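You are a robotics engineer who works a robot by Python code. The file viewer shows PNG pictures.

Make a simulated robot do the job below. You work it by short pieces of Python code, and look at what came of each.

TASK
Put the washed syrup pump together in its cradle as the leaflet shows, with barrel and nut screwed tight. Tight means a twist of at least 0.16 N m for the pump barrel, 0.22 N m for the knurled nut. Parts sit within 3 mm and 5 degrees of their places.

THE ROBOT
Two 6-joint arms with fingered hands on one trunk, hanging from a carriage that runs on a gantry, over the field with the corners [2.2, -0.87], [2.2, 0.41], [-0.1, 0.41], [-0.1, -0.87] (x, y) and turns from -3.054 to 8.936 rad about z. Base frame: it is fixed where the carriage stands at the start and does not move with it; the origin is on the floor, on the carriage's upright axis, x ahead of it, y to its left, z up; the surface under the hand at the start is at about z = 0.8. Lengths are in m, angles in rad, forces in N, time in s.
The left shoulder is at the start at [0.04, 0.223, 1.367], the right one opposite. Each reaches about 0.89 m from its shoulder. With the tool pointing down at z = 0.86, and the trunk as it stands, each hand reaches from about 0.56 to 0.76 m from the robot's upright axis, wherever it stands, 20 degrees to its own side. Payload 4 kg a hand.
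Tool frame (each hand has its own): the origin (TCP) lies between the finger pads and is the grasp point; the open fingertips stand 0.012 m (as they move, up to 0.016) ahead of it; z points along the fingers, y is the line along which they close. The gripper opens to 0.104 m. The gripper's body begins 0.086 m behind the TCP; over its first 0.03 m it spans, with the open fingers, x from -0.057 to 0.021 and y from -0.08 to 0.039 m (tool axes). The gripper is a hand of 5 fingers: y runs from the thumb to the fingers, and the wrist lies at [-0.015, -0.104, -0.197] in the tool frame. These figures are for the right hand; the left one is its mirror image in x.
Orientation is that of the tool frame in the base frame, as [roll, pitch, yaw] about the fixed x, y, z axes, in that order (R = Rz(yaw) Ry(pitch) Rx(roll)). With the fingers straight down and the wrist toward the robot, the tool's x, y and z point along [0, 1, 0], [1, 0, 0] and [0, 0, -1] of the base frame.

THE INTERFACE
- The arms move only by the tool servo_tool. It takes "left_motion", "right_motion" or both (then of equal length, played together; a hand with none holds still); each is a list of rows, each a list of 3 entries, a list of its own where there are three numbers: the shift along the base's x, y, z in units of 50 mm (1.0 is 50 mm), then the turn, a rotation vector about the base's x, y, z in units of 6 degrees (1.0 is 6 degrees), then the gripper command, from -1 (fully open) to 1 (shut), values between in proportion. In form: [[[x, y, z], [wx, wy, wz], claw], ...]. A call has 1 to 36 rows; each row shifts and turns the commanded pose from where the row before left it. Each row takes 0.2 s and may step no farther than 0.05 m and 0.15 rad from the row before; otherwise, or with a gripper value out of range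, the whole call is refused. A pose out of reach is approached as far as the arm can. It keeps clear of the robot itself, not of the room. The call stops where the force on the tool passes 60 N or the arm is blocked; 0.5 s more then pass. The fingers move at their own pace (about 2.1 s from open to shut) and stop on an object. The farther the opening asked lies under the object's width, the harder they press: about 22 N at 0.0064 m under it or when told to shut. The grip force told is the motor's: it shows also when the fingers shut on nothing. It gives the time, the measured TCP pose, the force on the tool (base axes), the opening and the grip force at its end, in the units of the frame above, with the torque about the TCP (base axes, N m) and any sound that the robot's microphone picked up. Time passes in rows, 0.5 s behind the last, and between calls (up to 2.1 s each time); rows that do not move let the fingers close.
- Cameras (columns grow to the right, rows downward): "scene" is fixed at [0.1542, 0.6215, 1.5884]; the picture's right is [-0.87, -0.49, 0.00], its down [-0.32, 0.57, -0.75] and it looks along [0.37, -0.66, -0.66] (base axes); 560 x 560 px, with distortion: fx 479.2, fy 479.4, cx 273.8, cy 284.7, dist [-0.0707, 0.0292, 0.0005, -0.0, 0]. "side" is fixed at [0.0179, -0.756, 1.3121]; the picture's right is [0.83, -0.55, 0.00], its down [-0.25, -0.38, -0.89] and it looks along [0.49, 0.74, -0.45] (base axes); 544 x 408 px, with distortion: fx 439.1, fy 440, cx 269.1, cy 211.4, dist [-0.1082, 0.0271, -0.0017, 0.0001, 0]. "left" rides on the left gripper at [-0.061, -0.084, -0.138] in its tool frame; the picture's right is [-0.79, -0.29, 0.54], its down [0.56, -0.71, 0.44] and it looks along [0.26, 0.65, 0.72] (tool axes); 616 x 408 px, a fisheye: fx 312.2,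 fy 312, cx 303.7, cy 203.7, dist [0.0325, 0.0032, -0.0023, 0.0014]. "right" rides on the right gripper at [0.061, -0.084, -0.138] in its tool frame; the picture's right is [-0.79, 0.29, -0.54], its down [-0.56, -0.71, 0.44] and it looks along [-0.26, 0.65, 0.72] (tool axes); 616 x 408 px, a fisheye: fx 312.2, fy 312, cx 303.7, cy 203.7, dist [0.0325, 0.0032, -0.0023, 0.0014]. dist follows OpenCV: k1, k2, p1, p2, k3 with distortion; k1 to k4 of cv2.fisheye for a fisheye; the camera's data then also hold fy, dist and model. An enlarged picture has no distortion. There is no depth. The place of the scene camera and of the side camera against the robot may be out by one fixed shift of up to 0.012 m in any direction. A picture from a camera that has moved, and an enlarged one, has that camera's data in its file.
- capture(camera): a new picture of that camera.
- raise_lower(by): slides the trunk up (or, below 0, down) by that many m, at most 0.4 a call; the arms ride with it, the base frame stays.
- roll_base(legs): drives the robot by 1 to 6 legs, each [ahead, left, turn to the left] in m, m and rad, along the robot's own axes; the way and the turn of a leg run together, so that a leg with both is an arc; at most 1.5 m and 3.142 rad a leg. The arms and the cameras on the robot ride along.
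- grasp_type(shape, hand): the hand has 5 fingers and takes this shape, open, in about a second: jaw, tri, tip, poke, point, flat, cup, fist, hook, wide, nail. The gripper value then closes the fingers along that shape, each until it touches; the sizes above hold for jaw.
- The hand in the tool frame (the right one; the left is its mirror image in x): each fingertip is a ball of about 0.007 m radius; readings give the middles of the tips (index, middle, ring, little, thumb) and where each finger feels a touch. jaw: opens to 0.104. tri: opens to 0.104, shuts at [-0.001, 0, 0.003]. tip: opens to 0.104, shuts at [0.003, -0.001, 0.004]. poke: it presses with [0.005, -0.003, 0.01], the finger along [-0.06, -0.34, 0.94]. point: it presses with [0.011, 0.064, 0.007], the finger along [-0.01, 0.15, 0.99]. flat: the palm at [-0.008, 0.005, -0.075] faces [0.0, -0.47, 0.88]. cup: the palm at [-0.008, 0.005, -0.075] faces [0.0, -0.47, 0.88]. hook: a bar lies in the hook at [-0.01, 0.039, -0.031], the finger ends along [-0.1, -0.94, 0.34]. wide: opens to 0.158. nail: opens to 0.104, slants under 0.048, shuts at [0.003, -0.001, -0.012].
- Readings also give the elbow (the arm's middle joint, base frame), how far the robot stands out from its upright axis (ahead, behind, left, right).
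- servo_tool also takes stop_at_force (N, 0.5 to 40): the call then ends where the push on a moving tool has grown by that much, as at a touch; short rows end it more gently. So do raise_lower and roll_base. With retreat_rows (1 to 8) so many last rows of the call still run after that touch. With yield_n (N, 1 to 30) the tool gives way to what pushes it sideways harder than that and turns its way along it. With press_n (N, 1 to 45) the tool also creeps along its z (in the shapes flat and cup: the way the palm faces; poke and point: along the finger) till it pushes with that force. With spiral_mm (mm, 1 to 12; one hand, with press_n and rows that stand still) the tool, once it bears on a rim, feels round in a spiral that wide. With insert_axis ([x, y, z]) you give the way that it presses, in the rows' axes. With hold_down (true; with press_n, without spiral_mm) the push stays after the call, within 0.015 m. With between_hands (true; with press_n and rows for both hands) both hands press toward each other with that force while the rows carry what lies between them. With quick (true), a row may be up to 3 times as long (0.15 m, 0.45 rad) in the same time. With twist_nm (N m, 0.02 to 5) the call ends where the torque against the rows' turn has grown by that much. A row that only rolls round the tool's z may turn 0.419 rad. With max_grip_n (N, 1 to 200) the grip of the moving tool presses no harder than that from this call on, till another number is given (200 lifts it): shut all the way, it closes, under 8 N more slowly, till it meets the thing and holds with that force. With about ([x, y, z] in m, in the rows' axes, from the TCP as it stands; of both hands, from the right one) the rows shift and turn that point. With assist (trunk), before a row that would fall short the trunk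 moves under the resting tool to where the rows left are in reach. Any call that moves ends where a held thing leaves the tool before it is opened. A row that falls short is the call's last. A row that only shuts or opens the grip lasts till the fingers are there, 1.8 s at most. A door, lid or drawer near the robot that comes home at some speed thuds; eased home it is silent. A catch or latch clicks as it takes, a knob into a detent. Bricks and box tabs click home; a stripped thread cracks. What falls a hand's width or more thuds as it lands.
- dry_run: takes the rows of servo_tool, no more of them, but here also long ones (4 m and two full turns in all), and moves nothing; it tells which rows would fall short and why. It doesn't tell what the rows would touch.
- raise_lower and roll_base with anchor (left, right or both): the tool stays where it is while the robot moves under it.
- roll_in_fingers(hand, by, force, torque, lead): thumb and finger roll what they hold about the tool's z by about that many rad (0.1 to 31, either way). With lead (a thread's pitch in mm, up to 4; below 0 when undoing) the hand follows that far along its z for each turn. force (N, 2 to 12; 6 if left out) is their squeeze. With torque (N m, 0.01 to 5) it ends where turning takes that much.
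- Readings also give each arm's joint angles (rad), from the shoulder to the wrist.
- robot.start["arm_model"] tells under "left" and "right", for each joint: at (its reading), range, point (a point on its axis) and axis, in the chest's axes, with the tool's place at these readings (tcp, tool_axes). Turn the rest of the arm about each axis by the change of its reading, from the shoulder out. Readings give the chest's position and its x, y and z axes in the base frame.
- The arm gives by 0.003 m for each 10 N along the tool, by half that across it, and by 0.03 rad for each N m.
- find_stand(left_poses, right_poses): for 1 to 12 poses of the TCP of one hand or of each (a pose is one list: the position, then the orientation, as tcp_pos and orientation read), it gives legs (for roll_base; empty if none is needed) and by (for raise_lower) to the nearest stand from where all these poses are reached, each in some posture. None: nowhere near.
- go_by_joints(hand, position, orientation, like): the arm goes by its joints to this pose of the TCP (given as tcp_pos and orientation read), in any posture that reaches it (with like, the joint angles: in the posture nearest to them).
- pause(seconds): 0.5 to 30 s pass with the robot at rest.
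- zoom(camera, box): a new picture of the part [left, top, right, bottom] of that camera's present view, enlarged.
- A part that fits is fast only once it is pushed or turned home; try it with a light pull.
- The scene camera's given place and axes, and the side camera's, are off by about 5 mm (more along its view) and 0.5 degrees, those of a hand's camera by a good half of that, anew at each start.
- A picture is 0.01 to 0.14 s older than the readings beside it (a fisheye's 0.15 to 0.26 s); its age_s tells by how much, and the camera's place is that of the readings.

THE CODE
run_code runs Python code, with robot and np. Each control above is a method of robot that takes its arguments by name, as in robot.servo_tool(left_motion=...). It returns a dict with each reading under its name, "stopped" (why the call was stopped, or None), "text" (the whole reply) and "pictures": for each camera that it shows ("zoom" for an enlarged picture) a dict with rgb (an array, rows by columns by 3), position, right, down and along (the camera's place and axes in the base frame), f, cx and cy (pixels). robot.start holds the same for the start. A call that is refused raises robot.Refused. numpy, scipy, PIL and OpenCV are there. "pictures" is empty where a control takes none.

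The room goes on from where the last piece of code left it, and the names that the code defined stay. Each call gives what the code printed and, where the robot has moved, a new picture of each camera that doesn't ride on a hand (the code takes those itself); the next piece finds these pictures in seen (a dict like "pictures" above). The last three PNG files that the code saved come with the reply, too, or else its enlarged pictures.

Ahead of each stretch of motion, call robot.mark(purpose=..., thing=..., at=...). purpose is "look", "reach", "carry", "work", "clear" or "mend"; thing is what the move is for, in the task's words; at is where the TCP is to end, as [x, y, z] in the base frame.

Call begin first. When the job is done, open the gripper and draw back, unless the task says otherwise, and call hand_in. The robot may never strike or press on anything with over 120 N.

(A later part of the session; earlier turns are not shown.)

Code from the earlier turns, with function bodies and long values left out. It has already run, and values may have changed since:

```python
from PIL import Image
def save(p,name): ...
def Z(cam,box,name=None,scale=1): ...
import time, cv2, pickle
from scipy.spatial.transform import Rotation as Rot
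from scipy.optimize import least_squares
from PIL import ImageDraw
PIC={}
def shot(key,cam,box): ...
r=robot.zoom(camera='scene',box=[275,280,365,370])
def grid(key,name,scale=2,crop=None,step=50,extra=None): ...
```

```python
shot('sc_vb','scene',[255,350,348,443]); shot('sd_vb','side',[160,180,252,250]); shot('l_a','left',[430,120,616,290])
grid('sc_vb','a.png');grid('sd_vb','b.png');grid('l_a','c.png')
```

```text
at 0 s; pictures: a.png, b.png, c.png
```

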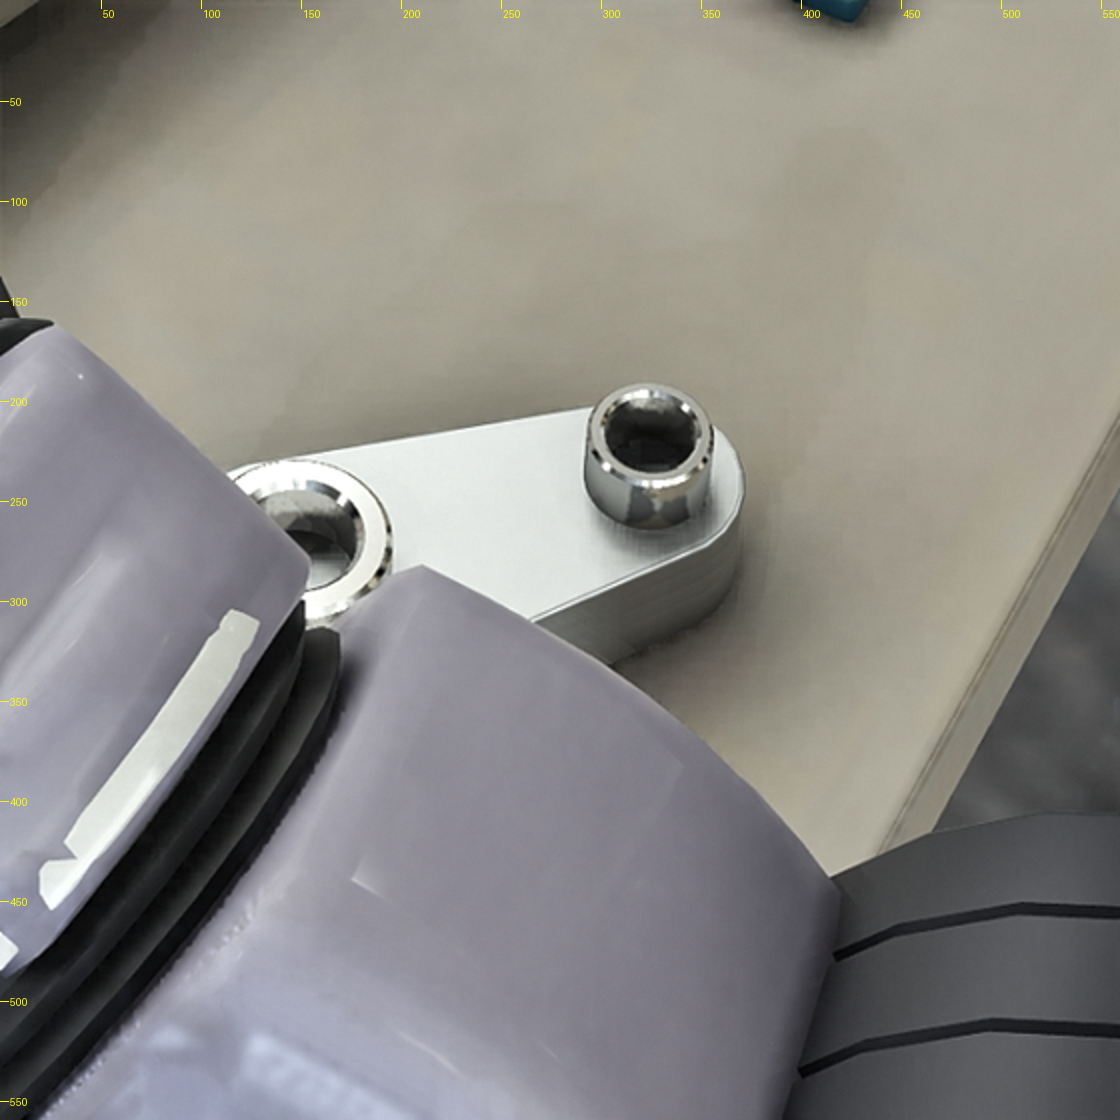

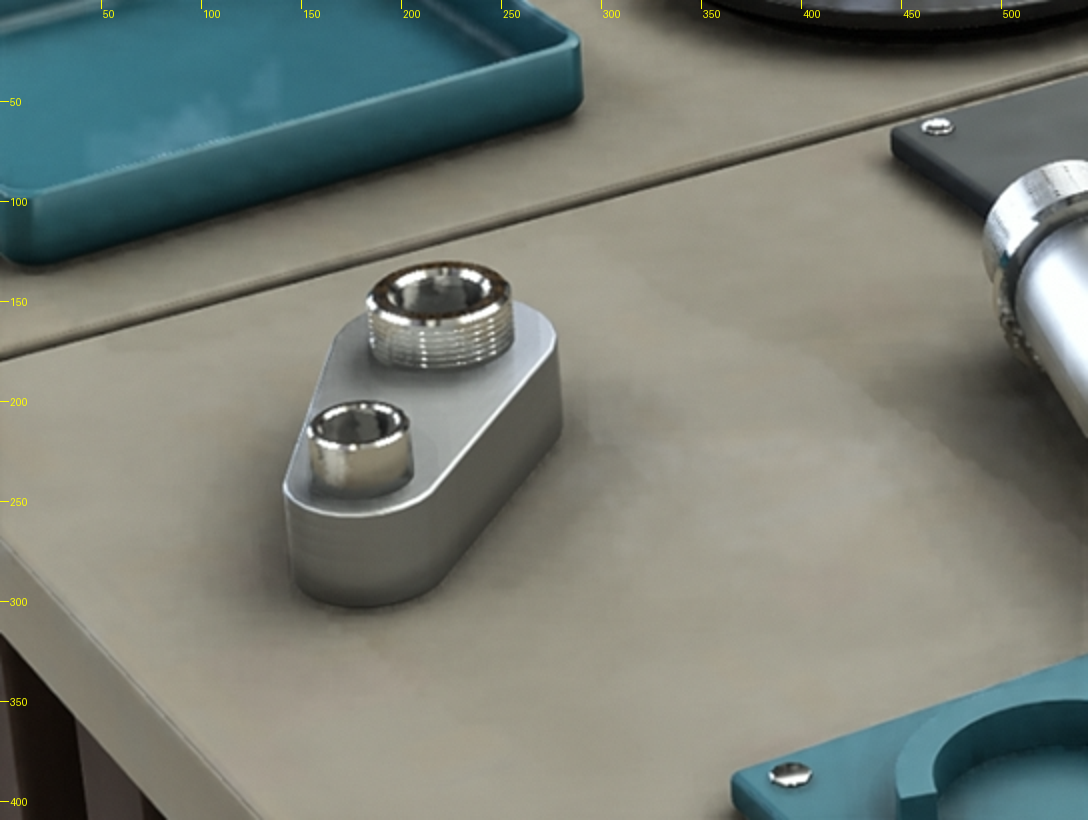

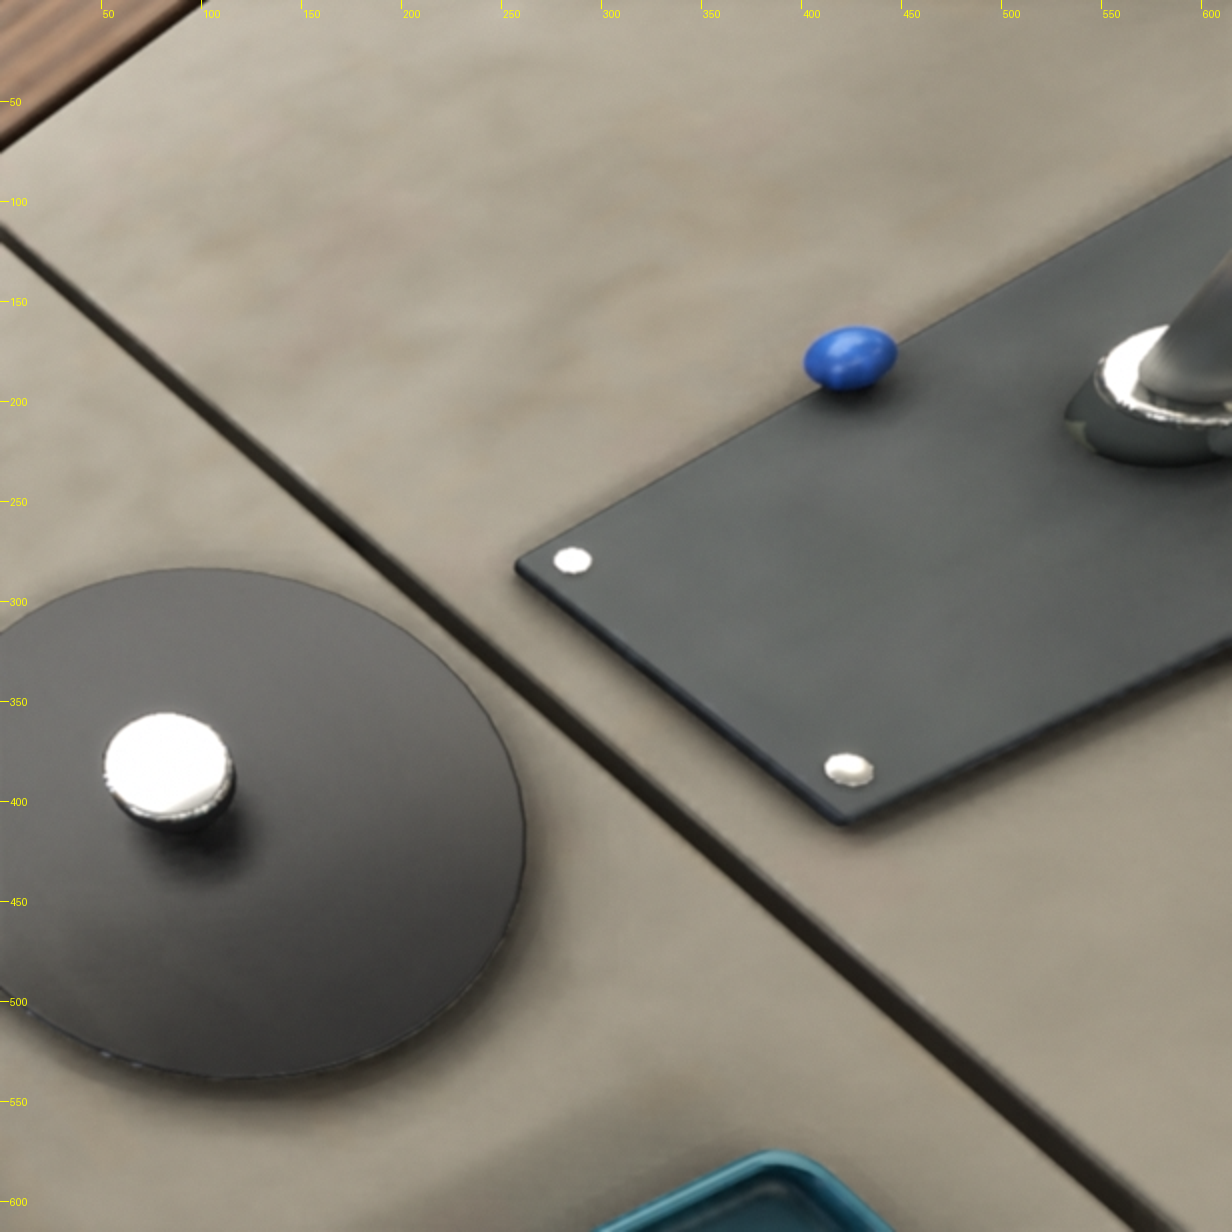

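```python
OBS=[]
def ob(key,scale=2,**kw):
    for n,(X,Y) in kw.items():
        OBS.append((n,key,((X+.5)/scale-.5,(Y+.5)/scale-.5)))
ob('sc_cr',c_pm=(567,315),c_mm=(917,447),c_pp=(244,757),c_mp=(615,912),red=(788,580))
ob('sd_cr',c_pp=(348,176),c_mp=(105,258),c_pm=(648,414),c_mm=(390,515),p_mp=(773,565),p_pm=(980,589),p_mm=(866,639),w1=(897,123),w2=(1048,219),red=(294,385))
ob('r_cr',c_pp=(74,281),c_pm=(685,604),c_mm=(386,863),p_pp=(987,674),p_pm=(1098,735),p_mp=(897,774),p_mm=(1017,836),w1=(831,140),w2=(1020,261),red=(134,714))
ob('sc_lid',p_pm=(386,754),p_mm=(518,801),p_pp=(327,834),p_mp=(460,882),k_pm=(149,179),k_mm=(402,259),nut=(156,496),lidB=(743,538),lidS=(837,405))
ob('sd_lid',k_pm=(982,390),k_mm=(815,489),nut=(406,148),lidB=(248,431),lidS=(414,565))
ob('r_lid',k_pm=(1044,277),k_mm=(975,456),nut=(572,170),lidB=(528,714),lidS=(751,824))
ob('sc_bar',w1=(711,267),w2=(846,114),riser=(133,321),rod=(502,119))
ob('sd_bar',k_pp=(427,341),k_mp=(252,387),blue=(568,390),riser=(502,50),rod=(671,235),nk=(242,156))
ob('r_bar',k_pp=(345,752),k_mp=(133,770),blue=(520,846),riser=(307,542),rod=(606,832))
ob('l_a',k_pp=(572,560),k_mp=(848,769),blue=(850,358),nk=(167,762))
ob('sc_vb',vbS=(650,431)); ob('sd_vb',vbS=(358,421))
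CAMS=['scene','side','right','left']
CAL={c:np.zeros(6) for c in CAMS}
POSEERR={}
def camRT(z,cal=None,pe=None):
    R=np.array([z['right'],z['down'],z['along']],float).T
    u,s,vt=np.linalg.svd(R); R=u@vt
    c=(cal if cal is not None else CAL)[z['cam']]
    p=np.array(z['position'],float)+R@c[:3]
    R=R@Rot.from_rotvec(c[3:]).as_matrix()
    e=(pe if pe is not None else POSEERR).get(z.get('pid'))
    if e is not None:
        p=p+e[:3]; R=Rot.from_rotvec(e[3:]).as_matrix()@R
    return R,p
def proj(z,P,cal=None,pe=None):
    if isinstance(z,str): z=PIC[z]
    R,p=camRT(z,cal,pe); q=(np.atleast_2d(P)-p)@R
    return np.c_[z['f']*q[:,0]/q[:,2]+z['cx'],z['f']*q[:,1]/q[:,2]+z['cy']]
def ray(z,uv):
    if isinstance(z,str): z=PIC[z]
    R,p=camRT(z); d=R@np.array([(uv[0]-z['cx'])/z['f'],(uv[1]-z['cy'])/z['f'],1]); return p,d/np.linalg.norm(d)
def px(X,Y,scale=2): return ((X+.5)/scale-.5,(Y+.5)/scale-.5)
def tri(lst):
    A=np.zeros((3,3));b=np.zeros(3)
    for k,uv in lst:
        p,d=ray(k,uv); M=np.eye(3)-np.outer(d,d); A+=M;b+=M@p
    X=np.linalg.solve(A,b); return X
def onz(k,uv,zz):
    p,d=ray(k,uv); return p+d*(zz-p[2])/d[2]
names=sorted({o[0] for o in OBS})
PT={n:tri([(k,uv) for m,k,uv in OBS if m==n]) for n in names}
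def ba():
    names=sorted({o[0] for o in OBS})
    def un(x):
        cal={c:x[6*i:6*i+6] for i,c in enumerate(CAMS)}
        pts={n:x[24+3*i:27+3*i] for i,n in enumerate(names)}
        return cal,pts
    def res(x):
        cal,pts=un(x); r=[]
        for n,k,uv in OBS: r+=list((proj(k,pts[n],cal)[0]-uv)/0.6)
        for c in CAMS:
            s=(0.008,0.009) if c in('scene','side') else (0.002,0.004)
            r+=list(cal[c][:3]/s[0])+list(cal[c][3:]/s[1])
        for grp in (['c_pp','c_pm','c_mp','c_mm'],['k_pp','k_pm','k_mp','k_mm'],['p_pp','p_pm','p_mp','p_mm'],['w1','w2'],['lidB','lidS']):
            zs=np.array([pts[g][2] for g in grp]); r+=list((zs-zs.mean())/0.0001)
        return np.array(r)
    x0=np.concatenate([CAL[c] for c in CAMS]+[PT[n] for n in names])
    s=least_squares(res,x0,loss='soft_l1')
    cal,pts=un(s.x); CAL.update(cal); PT.update(pts)
    return s
s=ba()
for c in CAMS: print(c,CAL[c])
for n in names: print(n,PT[n],[ (k,np.round(proj(k,PT[n])[0]-uv,1).tolist()) for m,k,uv in OBS if m==n])
```

```text
scene [-0.0024  0.0092  0.0122 -0.006   0.0011 -0.0073]
side [-0.0028 -0.001   0.0098 -0.0066  0.0051  0.0027]
right [ 0.0014  0.0006 -0.0004  0.0019 -0.0053  0.0014]
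left [-0.0006  0.0003  0.0002 -0.0003 -0.0008  0.0009]
blue [0.6443 0.1339 0.8134] [('sd_bar', [-0.1, 0.0]), ('r_bar', [0.1, -0.0]), ('l_a', [-0.0, -0.1])]
c_mm [ 0.3957 -0.1558  0.806 ] [('sc_cr', [-0.1, 0.0]), ('sd_cr', [0.3, -0.0]), ('r_cr', [-0.1, 0.2])]
c_mp [ 0.3956 -0.0241  0.806 ] [('sc_cr', [0.1, 0.0]), ('sd_cr', [0.1, -0.2])]
c_pm [ 0.4675 -0.1557  0.806 ] [('sc_cr', [-0.2, 0.0]), ('sd_cr', [0.1, 0.0]), ('r_cr', [-0.1, 0.3])]
c_pp [ 0.4674 -0.0241  0.806 ] [('sc_cr', [0.1, -0.0]), ('sd_cr', [-0.0, 0.1]), ('r_cr', [0.0, -0.2])]
k_mm [ 0.5659 -0.4301  0.8063] [('sc_lid', [0.3, 0.1]), ('sd_lid', [0.3, -0.3]), ('r_lid', [-0.1, -0.1])]
k_mp [0.5643 0.2092 0.8063] [('sd_bar', [0.4, 0.1]), ('r_bar', [-0.1, -0.1]), ('l_a', [0.0, 0.1])]
k_pm [ 0.6375 -0.4301  0.8063] [('sc_lid', [-0.1, 0.0]), ('sd_lid', [-0.0, 0.1]), ('r_lid', [-0.0, 0.1])]
k_pp [0.6361 0.2095 0.8063] [('sd_bar', [-0.1, -0.5]), ('r_bar', [0.0, 0.5]), ('l_a', [-0.0, 0.1])]
lidB [ 0.4415 -0.3433  0.8234] [('sc_lid', [0.3, 0.1]), ('sd_lid', [-0.8, 0.1]), ('r_lid', [0.6, -0.5])]
lidS [ 0.4419 -0.4035  0.8234] [('sc_lid', [-0.0, -0.3]), ('sd_lid', [0.0, 0.2]), ('r_lid', [-0.3, -0.0])]
nk [0.6301 0.3273 0.8399] [('sd_bar', [-0.1, 0.1]), ('l_a', [-0.0, -0.1])]
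nut [ 0.5623 -0.2809  0.8305] [('sc_lid', [0.0, -0.1]), ('sd_lid', [0.2, 0.0]), ('r_lid', [-0.3, 0.0])]
p_mm [ 0.4557 -0.2505  0.8061] [('sd_cr', [-0.2, -0.0]), ('r_cr', [-0.0, 0.2]), ('sc_lid', [-0.2, -0.3])]
p_mp [ 0.4556 -0.2187  0.8061] [('sd_cr', [0.2, -0.0]), ('r_cr', [-0.1, 0.4]), ('sc_lid', [-0.2, 0.1])]
p_pm [ 0.4878 -0.2505  0.8061] [('sd_cr', [0.0, -0.3]), ('r_cr', [0.1, 0.0]), ('sc_lid', [0.2, 0.0])]
p_pp [ 0.4876 -0.2186  0.8061] [('r_cr', [0.1, 0.3]), ('sc_lid', [-0.2, 0.2])]
red [ 0.4005 -0.1065  0.8117] [('sc_cr', [0.1, -0.0]), ('sd_cr', [-0.2, 0.1]), ('r_cr', [0.1, -0.2])]
riser [0.601  0.1094 0.9496] [('sc_bar', [0.1, 0.1]), ('sd_bar', [0.7, 0.5]), ('r_bar', [-0.1, -0.5])]
rod [0.5904 0.0072 0.9253] [('sc_bar', [-0.1, -0.0]), ('sd_bar', [-0.4, -0.4]), ('r_bar', [0.2, 0.6])]
vbS [0.3695 0.1042 0.8311] [('sc_vb', [-0.0, -0.0]), ('sd_vb', [-0.1, 0.0])]
w1 [ 0.6011 -0.0849  0.8081] [('sd_cr', [-0.2, -0.0]), ('r_cr', [0.1, -0.3]), ('sc_bar', [0.2, -0.1])]
w2 [ 0.6012 -0.1446  0.8082] [('sd_cr', [-0.1, 0.5]), ('r_cr', [0.1, -0.2]), ('sc_bar', [-0.1, 0.1])]
at 0 s; pictures: none, as the robot has not moved
```

```python
def circ(c,r,n=(0,0,1),a0=0,a1=2*np.pi,N=60):
    n=np.array(n,float); n/=np.linalg.norm(n)
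    u=np.cross(n,[0,1,0]) if abs(n[1])<0.9 else np.cross(n,[1,0,0]); u/=np.linalg.norm(u)
    if n[2]>0.999: u=np.array([1.,0,0]); u-=n*(u@n); u/=np.linalg.norm(u)
    v=np.cross(n,u); t=np.linspace(a0,a1,N)
    return np.array(c)+r*(np.outer(np.cos(t),u)+np.outer(np.sin(t),v))
def over(key,name,curves,scale=2,crop=None,step=50):
    ex=[]
    for i,c in enumerate(curves):
        col=(255,0,0)
        if isinstance(c,tuple): c,col=c
        ex.append(([tuple(p) for p in proj(key,c)],col))
    return grid(key,name,scale,crop,step,ex)
# cradle wall corners (top)
for nm,l in dict(
 bigL_in=[('sc_cr',px(394,626)),('sd_cr',px(381,213)),('r_cr',px(169,378))],
 bigL_out=[('sc_cr',px(357,622)),('sd_cr',px(396,205)),('r_cr',px(192,359))],
 bigR_in=[('sc_cr',px(640,728)),('sd_cr',px(214,273))],
 bigR_out=[('sc_cr',px(667,748)),('sd_cr',px(186,276))],
 smL_in=[('sc_cr',px(604,404)),('sd_cr',px(512,355)),('r_cr',px(483,591))],
 smL_out=[('sc_cr',px(575,386)),('sd_cr',px(539,349)),('r_cr',px(518,573))],
 smR_in=[('sc_cr',px(762,468)),('sd_cr',px(398,399)),('r_cr',px(331,705))],
 smR_out=[('sc_cr',px(800,470)),('sd_cr',px(379,410)),('r_cr',px(308,735))],
 ).items():
    X=tri(l); print(nm,X,[np.round(proj(k,X)[0]-uv,1) for k,uv in l])
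print('vbB',tri([('sd_vb',px(440,289)),('sc_vb',px(297,541))]))
print('plate corner',tri([('sc_cr',px(762,502)),('sd_cr',px(398,430))]), onz('sc_cr',px(602,439),0.805),onz('sc_cr',px(574,421),0.805))
```

```text
bigL_in [ 0.456  -0.0575  0.8155] [array([-1.7, -1. ]), array([-0.5, -0.1]), array([-0.4,  1.2])]
bigL_out [ 0.4619 -0.0557  0.8148] [array([-0.6, -0.4]), array([-0. ,  0.1]), array([-0.5,  0.4])]
bigR_in [ 0.4075 -0.0577  0.8146] [array([-0.5, -0.5]), array([-0.4,  0.3])]
bigR_out [ 0.4011 -0.0554  0.8149] [array([-0.1, -0.1]), array([-0.1,  0.1])]
smL_in [ 0.4477 -0.1286  0.8147] [array([ 0. , -0.2]), array([0.4, 0.3]), array([-0.8, -0.1])]
smL_out [ 0.4543 -0.1301  0.8148] [array([ 0.1, -0.1]), array([0.3, 0.3]), array([-0.7, -0.2])]
smR_in [ 0.4156 -0.1282  0.8142] [array([-0.1, -0.2]), array([0. , 0.2]), array([-0.3, -0. ])]
smR_out [ 0.4091 -0.1304  0.8149] [array([-0., -0.]), array([0.2, 0. ]), array([-0.3,  0. ])]
vbB [0.4087 0.1499 0.8305]
plate corner [ 0.4151 -0.1285  0.8058] [ 0.4476 -0.1293  0.805 ] [ 0.4542 -0.1311  0.805 ]
at 0 s; pictures: none, as the robot has not moved
```

```python
from scipy.ndimage import map_coordinates, gaussian_filter
def smooth(key):
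    z=PIC[key]
    if 'sm' not in z: z['sm']=np.stack([gaussian_filter(np.asarray(z['rgb'])[...,c].astype(float),0.7) for c in range(3)],-1)
    return z['sm']
def fit_edges(fn,x0,keys,search=(5,3,2),prior=None,verbose=True,ming=3):
    x=np.array(x0,float); x00=x.copy()
    for S in search:
        T=[]
        for k in keys:
            im=smooth(k); H,W=im.shape[:2]
            for ci,c in enumerate(fn(x,k)):
                uv=proj(k,c); t=np.gradient(uv,axis=0); t/=np.linalg.norm(t,axis=1)[:,None]+1e-12
                n=np.c_[-t[:,1],t[:,0]]; s=np.arange(-S-.5,S+.51,.25)
                P=uv[:,None,:]+s[None,:,None]*n[:,None,:]
                v=np.stack([map_coordinates(im[...,ch],[P[...,1],P[...,0]],order=1,mode='nearest') for ch in range(3)],-1)
                g=np.linalg.norm(v[:,4:]-v[:,:-4],axis=-1); sc=s[2:-2]
                j=(g*np.exp(-(sc/S)**2*0.5)).argmax(1); gm=g[np.arange(len(j)),j]
                ok=(gm>ming)&(uv[:,0]>2)&(uv[:,0]<W-3)&(uv[:,1]>2)&(uv[:,1]<H-3)&(j>0)&(j<len(sc)-1)
                T.append((k,ci,ok,uv+sc[j][:,None]*n,n))
        def res(x):
            r=[]; cache={k:fn(x,k) for k in keys}
            for k,ci,ok,q,n in T:
                r.append((((proj(k,cache[k][ci])-q)*n).sum(1))[ok])
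            if prior is not None: r.append((x-x00)/np.array(prior))
            return np.concatenate(r)
        s=least_squares(res,x,loss='cauchy',f_scale=0.6,x_scale=0.001); x=s.x
    if verbose: print('fit',x,'med res',np.median(np.abs(s.fun)).round(2),len(s.fun))
    return x
D=np.pi/180
def cradle(x,k):
    cx,y1,y2,r1,r2,w,zt=x
    return [circ([cx,y1,zt],r1,a0=24*D,a1=156*D,N=30),circ([cx,y1,zt],r1+w,a0=24*D,a1=156*D,N=30),
            circ([cx,y2,zt],r2,a0=204*D,a1=336*D,N=30),circ([cx,y2,zt],r2+w,a0=204*D,a1=336*D,N=30)]
xc=fit_edges(cradle,[0.4316,-0.064,-0.124,0.025,0.0165,0.0065,0.8148],['sc_cr','sd_cr','r_cr'],search=(6,4,2,2))
over('sc_cr','a.png',cradle(xc,0),crop=(130,140,460,440),scale=3)
def hull(c1,r1,c2,r2,z,N=30):
    c1=np.array(c1[:2]);c2=np.array(c2[:2]); d=c1-c2; L=np.linalg.norm(d); a=np.arctan2(d[1],d[0]); b=np.arccos(-(r1-r2)/L)
    A=circ([*c1,z],r1,a0=a-b,a1=a+b,N=N); B=circ([*c2,z],r2,a0=a+b,a1=a+2*np.pi-b,N=N)
    return np.vstack([A,np.linspace(A[-1],B[0],N)[1:-1],B,np.linspace(B[-1],A[0],N)[1:]])
B0=np.array([0.4087,0.1499]);S0=np.array([0.3695,0.1042])
cv=[hull(B0,0.024,S0,0.0155,0.820),(hull(B0,0.024,S0,0.0155,0.800),(0,255,0)),circ([*B0,0.831],0.0148),circ([*B0,0.831],0.010),circ([*S0,0.831],0.0095),circ([*S0,0.831],0.007),circ([*S0,0.82],0.0095),circ([*B0,0.82],0.0148)]
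over('sd_vb','b.png',cv,crop=(120,110,320,320),scale=5)
over('sc_vb','c.png',cv,crop=(90,160,400,360),scale=3.5)
```

```text
fit [ 0.4316 -0.064  -0.1239  0.0245  0.0166  0.0068  0.815 ] med res 0.24 313
at 0 s; pictures: a.png, b.png, c.png
```

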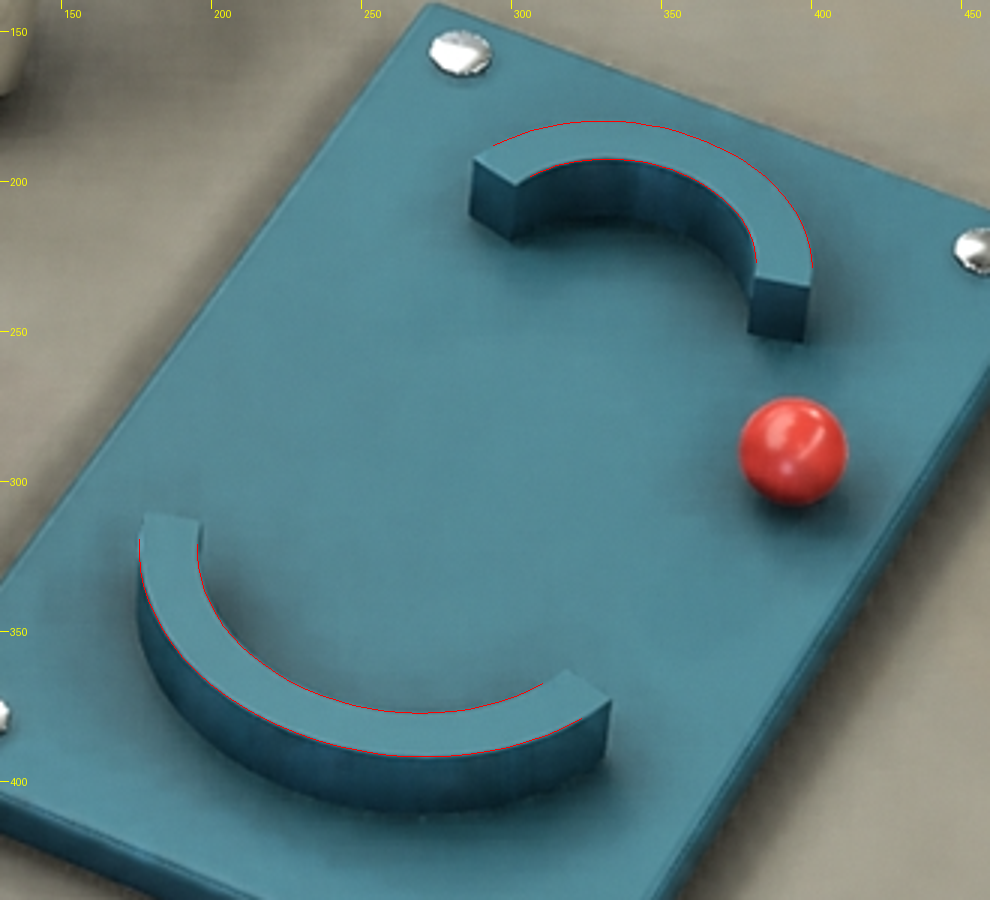

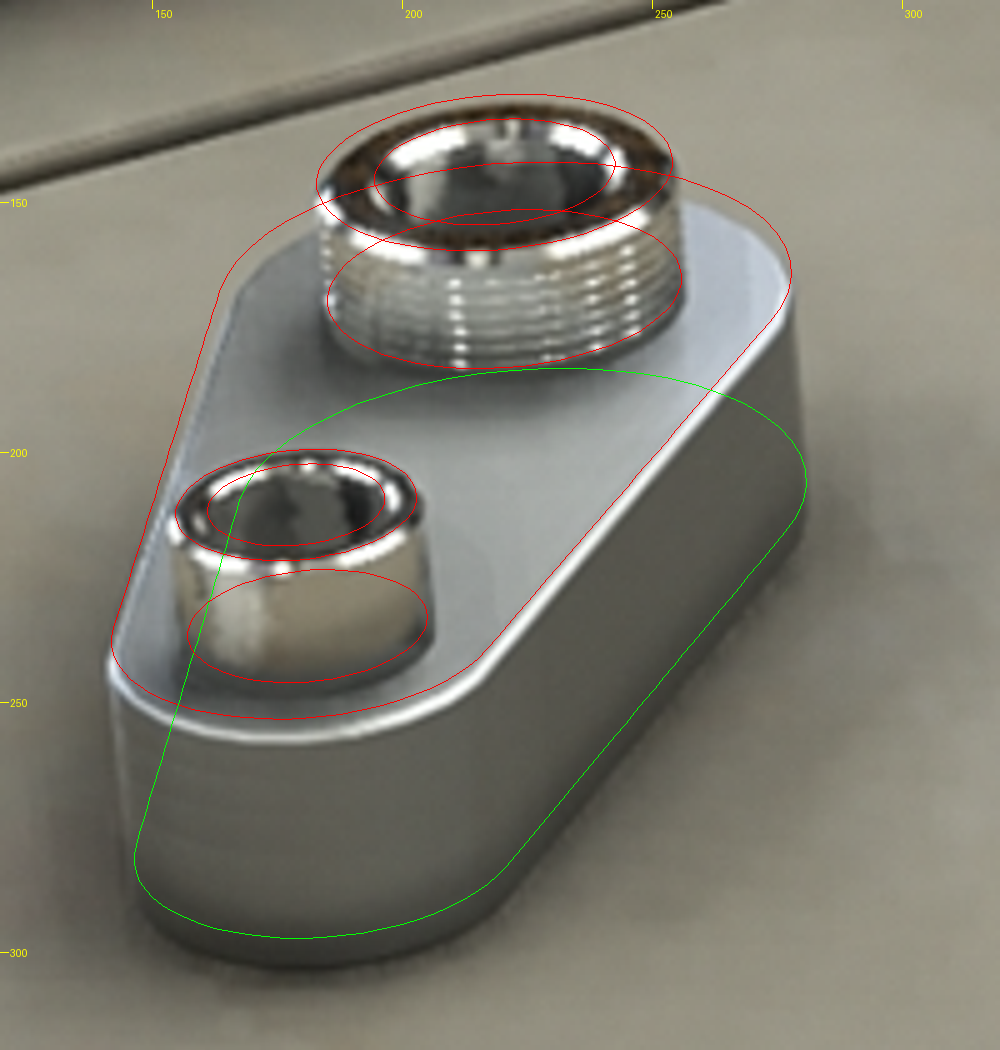

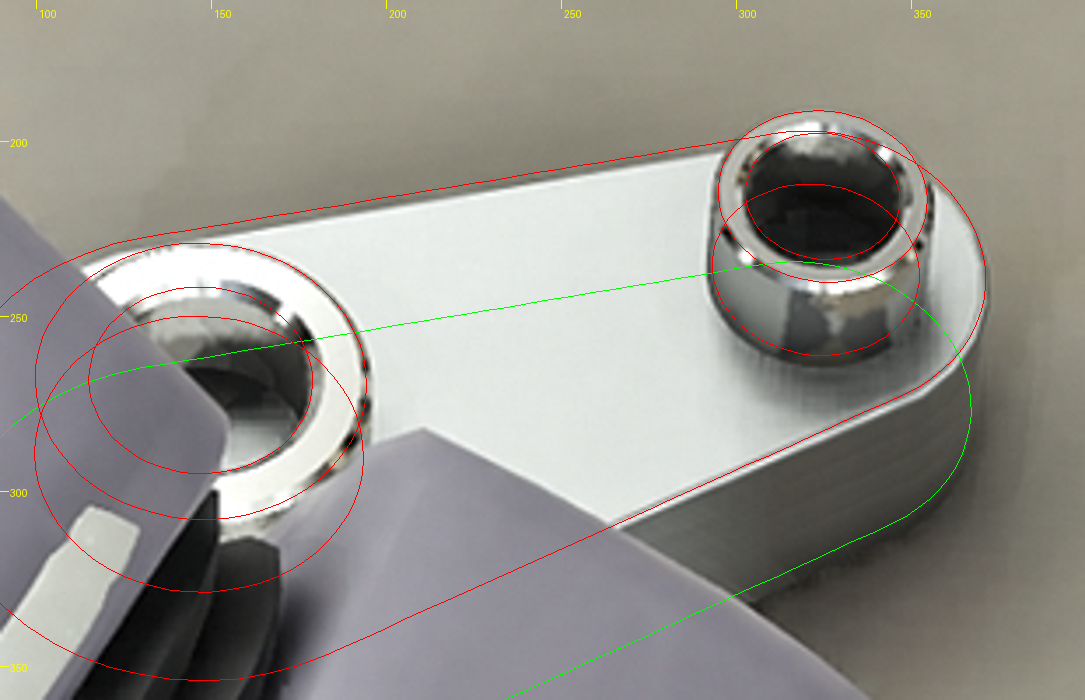

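```python
def sil(key,a,b,r,r2=None,N=20):
    # silhouette lines of a cylinder from a to b
    if isinstance(key,str): key=PIC[key]
    R,p=camRT(key); a=np.array(a,float);b=np.array(b,float); d=(b-a)/np.linalg.norm(b-a)
    v=p-a; v-=d*(v@d); L=np.linalg.norm(v); v/=L; w=np.cross(d,v); c=r/L; s=np.sqrt(1-c*c)
    r2=r if r2 is None else r2
    return [np.linspace(a+r*(c*v+sg*s*w),b+r2*(c*v+sg*s*w),N) for sg in (1,-1)]
def cyl(key,a,b,r):
    d=np.array(b,float)-np.array(a,float)
    return sil(key,a,b,r)+[circ(a,r,d),circ(b,r,d)]
bot=tri([('sd_bar',px(469,666)),('r_bar',px(530,1136))]); print('barrel bottom',bot)
print('top guess',onz('sc_bar',px(420,935),0.821))
print('spring top',tri([('sd_bar',px(569,541)),('sc_bar',px(966,293)),('r_bar',px(607,1093))]))
print('spring bot',tri([('sd_bar',px(568,760)),('sc_bar',px(964,540)),('r_cr',px(422,240))]))
print('piston top',tri([('sd_bar',px(664,556)),('sc_bar',px(524,498)),('r_bar',px(665,1031))]))
print('peg top',tri([('sd_bar',px(746,553)),('sc_bar',px(558,369)),('r_bar',px(734,1045))]))
print('collar',tri([('sd_bar',px(503,154)),('sc_bar',px(151,456)),('r_bar',px(362,655))]))
print('riser foot top',tri([('sd_bar',px(503,422)),('r_bar',px(466,882))]))
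def barrel(x,k):
    a=x[:3]; d=np.array([np.cos(x[3])*np.cos(x[4]),np.sin(x[3])*np.cos(x[4]),np.sin(x[4])]); r=x[5]
    out=sil(k,a+d*0.004,a+d*0.095,r)
    if k!='sc_bar': out.append(circ(a,r,d))
    return out
t=onz('sc_bar',px(420,935),0.821)-bot
xb=fit_edges(barrel,[*bot,np.arctan2(t[1],t[0]),0.02,0.0175],['sc_bar','sd_bar','r_bar'],search=(6,4,2))
bd=np.array([np.cos(xb[3])*np.cos(xb[4]),np.sin(xb[3])*np.cos(xb[4]),np.sin(xb[4])]); b0=xb[:3]; print(bd,xb[3]/D,xb[4]/D)
for k,n in zip(['sc_bar','sd_bar','r_bar'],'abc'):
    cv=cyl(k,b0,b0+bd*0.11,xb[5])+[(c,(0,255,0)) for c in cyl(k,b0+bd*0.108,b0+bd*0.112,0.0215)]+[(c,(0,0,255)) for c in cyl(k,b0+bd*0.112,b0+bd*0.134,0.0175)]+[(circ(b0,0.0152,bd),(0,0,255))]
    over(k,n+'.png',cv,crop={'sc_bar':(160,240,520,520),'sd_bar':(120,180,300,380),'r_bar':(90,410,320,600)}[k],scale={'sc_bar':3,'sd_bar':5,'r_bar':4.5}[k])
```

```text
barrel bottom [ 0.5066 -0.0118  0.8166]
top guess [0.5441 0.1154 0.821 ]
spring top [ 0.5172 -0.0475  0.8696]
spring bot [ 0.5165 -0.0476  0.7988]
piston top [0.5906 0.0068 0.8204]
peg top [ 0.6001 -0.0214  0.8302]
collar [0.601  0.1094 0.9159]
riser foot top [0.5994 0.1082 0.8234]
fit [ 0.5081 -0.011   0.8148  1.3132  0.0524  0.0184] med res 0.26 224
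[0.2544 0.9657 0.0524] 75.2386554848479 3.0026585476955034
at 0 s; pictures: a.png, b.png, c.png
```

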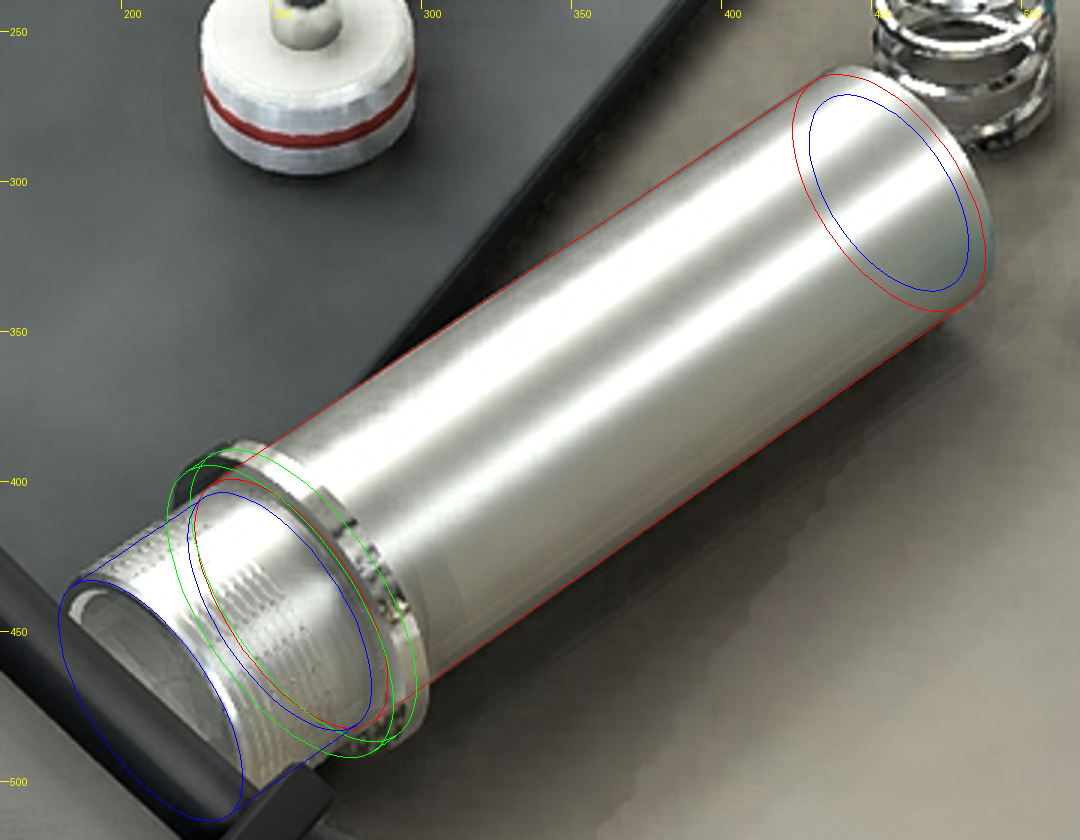

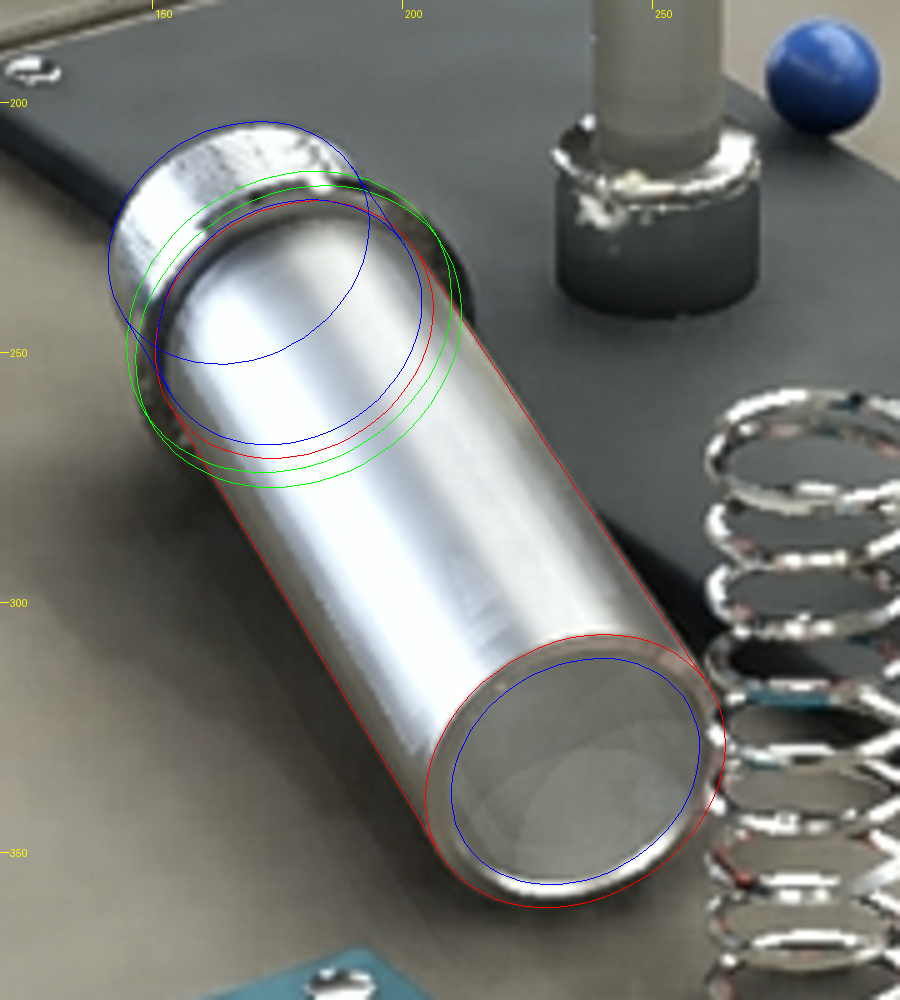

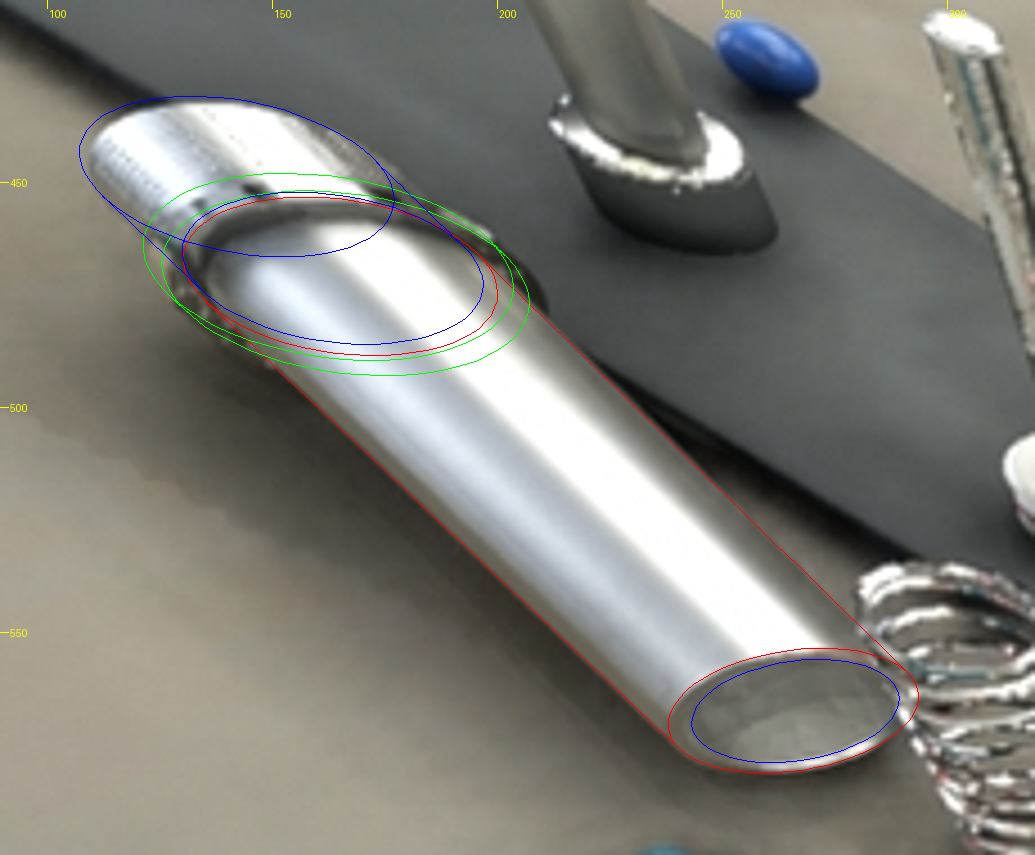

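```python
AM=robot.start['arm_model']
def Rz(a): return Rot.from_rotvec([0,0,a]).as_matrix()
def rv(v): return Rot.from_rotvec(v).as_matrix()
def rod(ax,a):
    K=np.array([[0,-ax[2],ax[1]],[ax[2],0,-ax[0]],[-ax[1],ax[0],0]]); return np.eye(3)+np.sin(a)*K+(1-np.cos(a))*K@K
MOD={}
for h in ('left','right'):
    m=AM[h]; ax=np.array(m['axis'],float); nn=np.linalg.norm(ax,axis=1); ax[nn>0]/=nn[nn>0,None]
    T=np.array(m['tool_axes'],float).T; u,s_,vt=np.linalg.svd(T)
    MOD[h]=dict(at=np.array(m['at']),rng=np.array(m['range']),pt=np.array(m['point'],float),ax=ax,tcp=np.array(m['tcp']),R=u@vt)
ACT=[0,1,3,4,5,6]
def fk(h,q,full=False):
    m=MOD[h]; R=np.eye(3); t=np.zeros(3); P=[];A=[]
    for j in range(7):
        P.append(R@m['pt'][j]+t); A.append(R@m['ax'][j])
        if j==2: continue
        Rj=rod(m['ax'][j],q[j]-m['at'][j]); t=t+R@(m['pt'][j]-Rj@m['pt'][j]); R=R@Rj
    p=R@m['tcp']+t; Rt=R@m['R']
    return (p,Rt,np.array(P),np.array(A)) if full else (p,Rt)
def ik(h,p,R,q0,it=60,clip=True):
    m=MOD[h]; q=np.array(q0,float)
    for i in range(it):
        pp,Rt,P,A=fk(h,q,True); e=np.r_[p-pp,0.25*Rot.from_matrix(R@Rt.T).as_rotvec()]
        if np.linalg.norm(e)<1e-5: break
        J=np.array([np.r_[np.cross(A[j],pp-P[j]),0.25*A[j]] for j in ACT]).T
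        dq=J.T@np.linalg.solve(J@J.T+1e-4*np.eye(6),e); n=np.abs(dq).max()
        if n>0.4: dq*=0.4/n
        q[ACT]+=dq
        if clip: q=np.clip(q,m['rng'][:,0],m['rng'][:,1])
    return q,np.linalg.norm(e)
def margin(h,q):
    m=MOD[h]; return np.minimum(q-m['rng'][:,0],m['rng'][:,1]-q)[ACT].min()
def tochest(p,R,st):
    x,y,th,z=st; Rc=Rz(th); return Rc.T@(np.array(p)-[x,y,z]),Rc.T@R
rng_=np.random.default_rng(0)
def allik(h,p,R,st,n=24):
    pc,Rc=tochest(p,R,st); m=MOD[h]; out=[]
    for i in range(n):
        q,e=ik(h,pc,Rc,rng_.uniform(m['rng'][:,0],m['rng'][:,1]))
        if e<2e-4 and not any(np.abs(q-o).max()<0.02 for o in out): out.append(q)
    return out
R0=np.array([[0,1,0],[1,0,0],[0,0,-1.]]).T
st0=(0,-0.0011,0,1.3669)
for h in ('left','right'):
    p,Rt,P,A=fk(h,MOD[h]['at'],True); print(h,[(Rt.T@(x-p)).round(3).tolist() for x in P[4:]],(Rt.T@A[6]).round(3))
    print(np.linalg.norm(P[3]-P[1]),np.linalg.norm(P[5]-P[3]))
    p,Rt,P,A=fk(h,np.zeros(7),True); print(p,P,A,Rt)
for h in ('left','right'):
  for yaw in (-90,-60,-30,0,30,60,90):
    print(h,yaw,[np.round(q,2).tolist() for q in allik(h,[0.4316,-0.064,0.93],Rz(yaw*D)@R0,st0)])
```

```text
left [[-0.041, -0.286, -0.088], [0.015, -0.104, -0.197], [0.015, -0.071, -0.153]] [ 0.    -0.602 -0.799]
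0.3453879847360067 0.31923472555472404
[ 0.0046  0.2705 -0.8733] [[ 0.04    0.1524  0.    ]
 [ 0.04    0.223   0.    ]
 [ 0.04    0.223  -0.1031]
 [ 0.0702  0.2229 -0.3441]
 [ 0.0399  0.223  -0.443 ]
 [ 0.0399  0.2855 -0.653 ]
 [ 0.0399  0.2855 -0.7079]] [[ 0.     -1.      0.    ]
 [ 1.      0.     -0.    ]
 [ 0.      0.      0.    ]
 [-0.     -1.      0.0001]
 [ 0.      0.      1.    ]
 [-0.     -1.      0.    ]
 [ 0.0001  0.0001  1.    ]] [[-0.0001  0.7986 -0.6018]
 [ 1.      0.     -0.0001]
 [-0.     -0.6018 -0.7986]]
right [[-0.152, -0.218, -0.325], [-0.015, -0.105, -0.197], [-0.015, -0.071, -0.153]] [0.    0.602 0.799]
0.3454342918703932 0.31738284452692145
[ 0.0047 -0.2704 -0.8733] [[ 0.04   -0.1523  0.    ]
 [ 0.04   -0.223   0.    ]
 [ 0.04   -0.223  -0.1032]
 [ 0.0703 -0.223  -0.3441]
 [ 0.04   -0.223  -0.4429]
 [ 0.04   -0.2855 -0.6529]
 [ 0.04   -0.2855 -0.7079]] [[ 0.     -1.      0.    ]
 [-1.      0.     -0.    ]
 [ 0.      0.      0.    ]
 [-0.     -1.     -0.    ]
 [-0.0001  0.     -1.    ]
 [-0.0002 -1.     -0.0001]
 [-0.0001  0.     -1.    ]] [[ 0.0001  0.7986 -0.6018]
 [ 1.     -0.      0.0001]
 [ 0.     -0.6018 -0.7986]]
left -90 [[0.24, -0.34, 0.0, 1.52, -2.83, 1.71, 1.7]]
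left -60 []
left -30 []
left 0 []
left 30 []
left 60 []
left 90 []
right -90 []
right -60 []
right -30 []
right 0 []
right 30 []
right 60 [[0.09, -0.03, 0.0, 1.81, -2.62, 1.54, 2.17]]
right 90 [[0.23, -0.35, 0.0, 1.8, 0.33, -1.97, -1.36], [0.24, -0.02, 0.0, 1.59, -2.5, 1.78, 1.73]]
at 0 s; pictures: none, as the robot has not moved
```

```python
def rodb(ax,a):
    K=np.array([[0,-ax[2],ax[1]],[ax[2],0,-ax[0]],[-ax[1],ax[0],0]]); return np.eye(3)+np.sin(a)[:,None,None]*K+(1-np.cos(a))[:,None,None]*(K@K)
def fkb(h,Q):
    m=MOD[h]; N=len(Q); R=np.tile(np.eye(3),(N,1,1)); t=np.zeros((N,3)); P=np.zeros((N,7,3));A=np.zeros((N,7,3))
    for j in range(7):
        P[:,j]=R@m['pt'][j]+t; A[:,j]=R@m['ax'][j]
        if j==2: continue
        Rj=rodb(m['ax'][j],Q[:,j]-m['at'][j]); t=t+np.einsum('nij,nj->ni',R,m['pt'][j]-Rj@m['pt'][j]); R=R@Rj
    return R@m['tcp']+t,R@m['R'],P,A
def ikb(h,p,R,Q0,it=40):
    m=MOD[h]; Q=np.array(Q0,float)
    for i in range(it):
        pp,Rt,P,A=fkb(h,Q); e=np.c_[p-pp,0.25*Rot.from_matrix(R@Rt.transpose(0,2,1)).as_rotvec()]
        J=np.concatenate([np.cross(A[:,ACT],pp[:,None]-P[:,ACT]),0.25*A[:,ACT]],-1).transpose(0,2,1)
        dq=np.einsum('nji,nj->ni',J,np.linalg.solve(J@J.transpose(0,2,1)+1e-4*np.eye(6),e[...,None])[...,0])
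        n=np.abs(dq).max(1,keepdims=True); dq*=np.minimum(1,0.4/(n+1e-12))
        Q[:,ACT]+=dq; Q=np.clip(Q,m['rng'][:,0],m['rng'][:,1])
    sv=np.linalg.svd(J,compute_uv=False)[:,-1]
    mg=np.minimum(Q-m['rng'][:,0],m['rng'][:,1]-Q)[:,ACT].min(1)
    return Q,np.linalg.norm(e,axis=1),mg,sv
t0=time.time()
yaws=np.arange(-135,46,15)
for dz in (-0.40,-0.50,-0.60):
    print('dz',dz,' left hand, yaw',yaws)
    for y in (0.4,0.3,0.2,0.1,0.0):
        line='y=%.1f '%y
        for x in (0.35,0.45,0.55,0.65):
            N=len(yaws); R=np.array([Rz(a*D)@R0 for a in yaws]); p=np.tile([x,y,dz],(N,1))
            Q,e,mg,sv=ikb('left',p,R,np.tile(MOD['left']['at'],(N,1)))
            line+=' x%.2f '%x+''.join('.' if ee>3e-4 else str(min(9,int(m_*10))) for ee,m_ in zip(e,mg))
        print(line)
print(time.time()-t0)
```

```text
dz -0.4  left hand, yaw [-135 -120 -105  -90  -75  -60  -45  -30  -15    0   15   30   45]
y=0.4  x0.35 .0255.....112 x0.45 ...1466544444 x0.55 .001245666665 x0.65 ......6676655
y=0.3  x0.35 ..13221100111 x0.45 ...1244333432 x0.55 ...0234554432 x0.65 ....445554433
y=0.2  x0.35 ...011100.... x0.45 ....123310... x0.55 ...0233321000 x0.65 ...4444332111
y=0.1  x0.35 ............. x0.45 ....00....... x0.55 ..012110..... x0.65 ...2222100...
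y=0.0  x0.35 ............. x0.45 ............. x0.55 0000......... x0.65 ....100......
dz -0.5  left hand, yaw [-135 -120 -105  -90  -75  -60  -45  -30  -15    0   15   30   45]
y=0.4  x0.35 .024765544445 x0.45 ..12468776665 x0.55 ....457877655 x0.65 .......666555
y=0.3  x0.35 ..13544333432 x0.45 ..02456665432 x0.55 ..23456654433 x0.65 ......5554433
y=0.2  x0.35 ..01343310... x0.45 ..0234432100. x0.55 .223444322110 x0.65 .....44332211
y=0.1  x0.35 ...110....... x0.45 ..02110...... x0.55 .22222110.... x0.65 .....22110000
y=0.0  x0.35 ............. x0.45 ............. x0.55 ..0000....... x0.65 .....100.....
dz -0.6  left hand, yaw [-135 -120 -105  -90  -75  -60  -45  -30  -15    0   15   30   45]
y=0.4  x0.35 0134688877765 x0.45 ..34578887655 x0.55 ......6776655 x0.65 .............
y=0.3  x0.35 0124677654432 x0.45 2234566654433 x0.55 ....266554433 x0.65 .........432.
y=0.2  x0.35 0124444321100 x0.45 2234444322110 x0.55 ....444332211 x0.65 ........3221.
y=0.1  x0.35 01221100..... x0.45 222222100.... x0.55 ...2222110000 x0.65 ........11...
y=0.0  x0.35 ............. x0.45 00000........ x0.55 ....100...... x0.65 .............
3.1599233150482178
at 0 s; pictures: none, as the robot has not moved
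```

```python
shot('sd_nb','side',[90,0,330,200]); shot('sc_nb','scene',[0,330,260,560]); shot('sd_lf','side',[315,90,544,310])
grid('sd_nb','a.png');grid('sc_nb','b.png');grid('sd_lf','c.png')
```

```text
at 0 s; pictures: a.png, b.png, c.png
```

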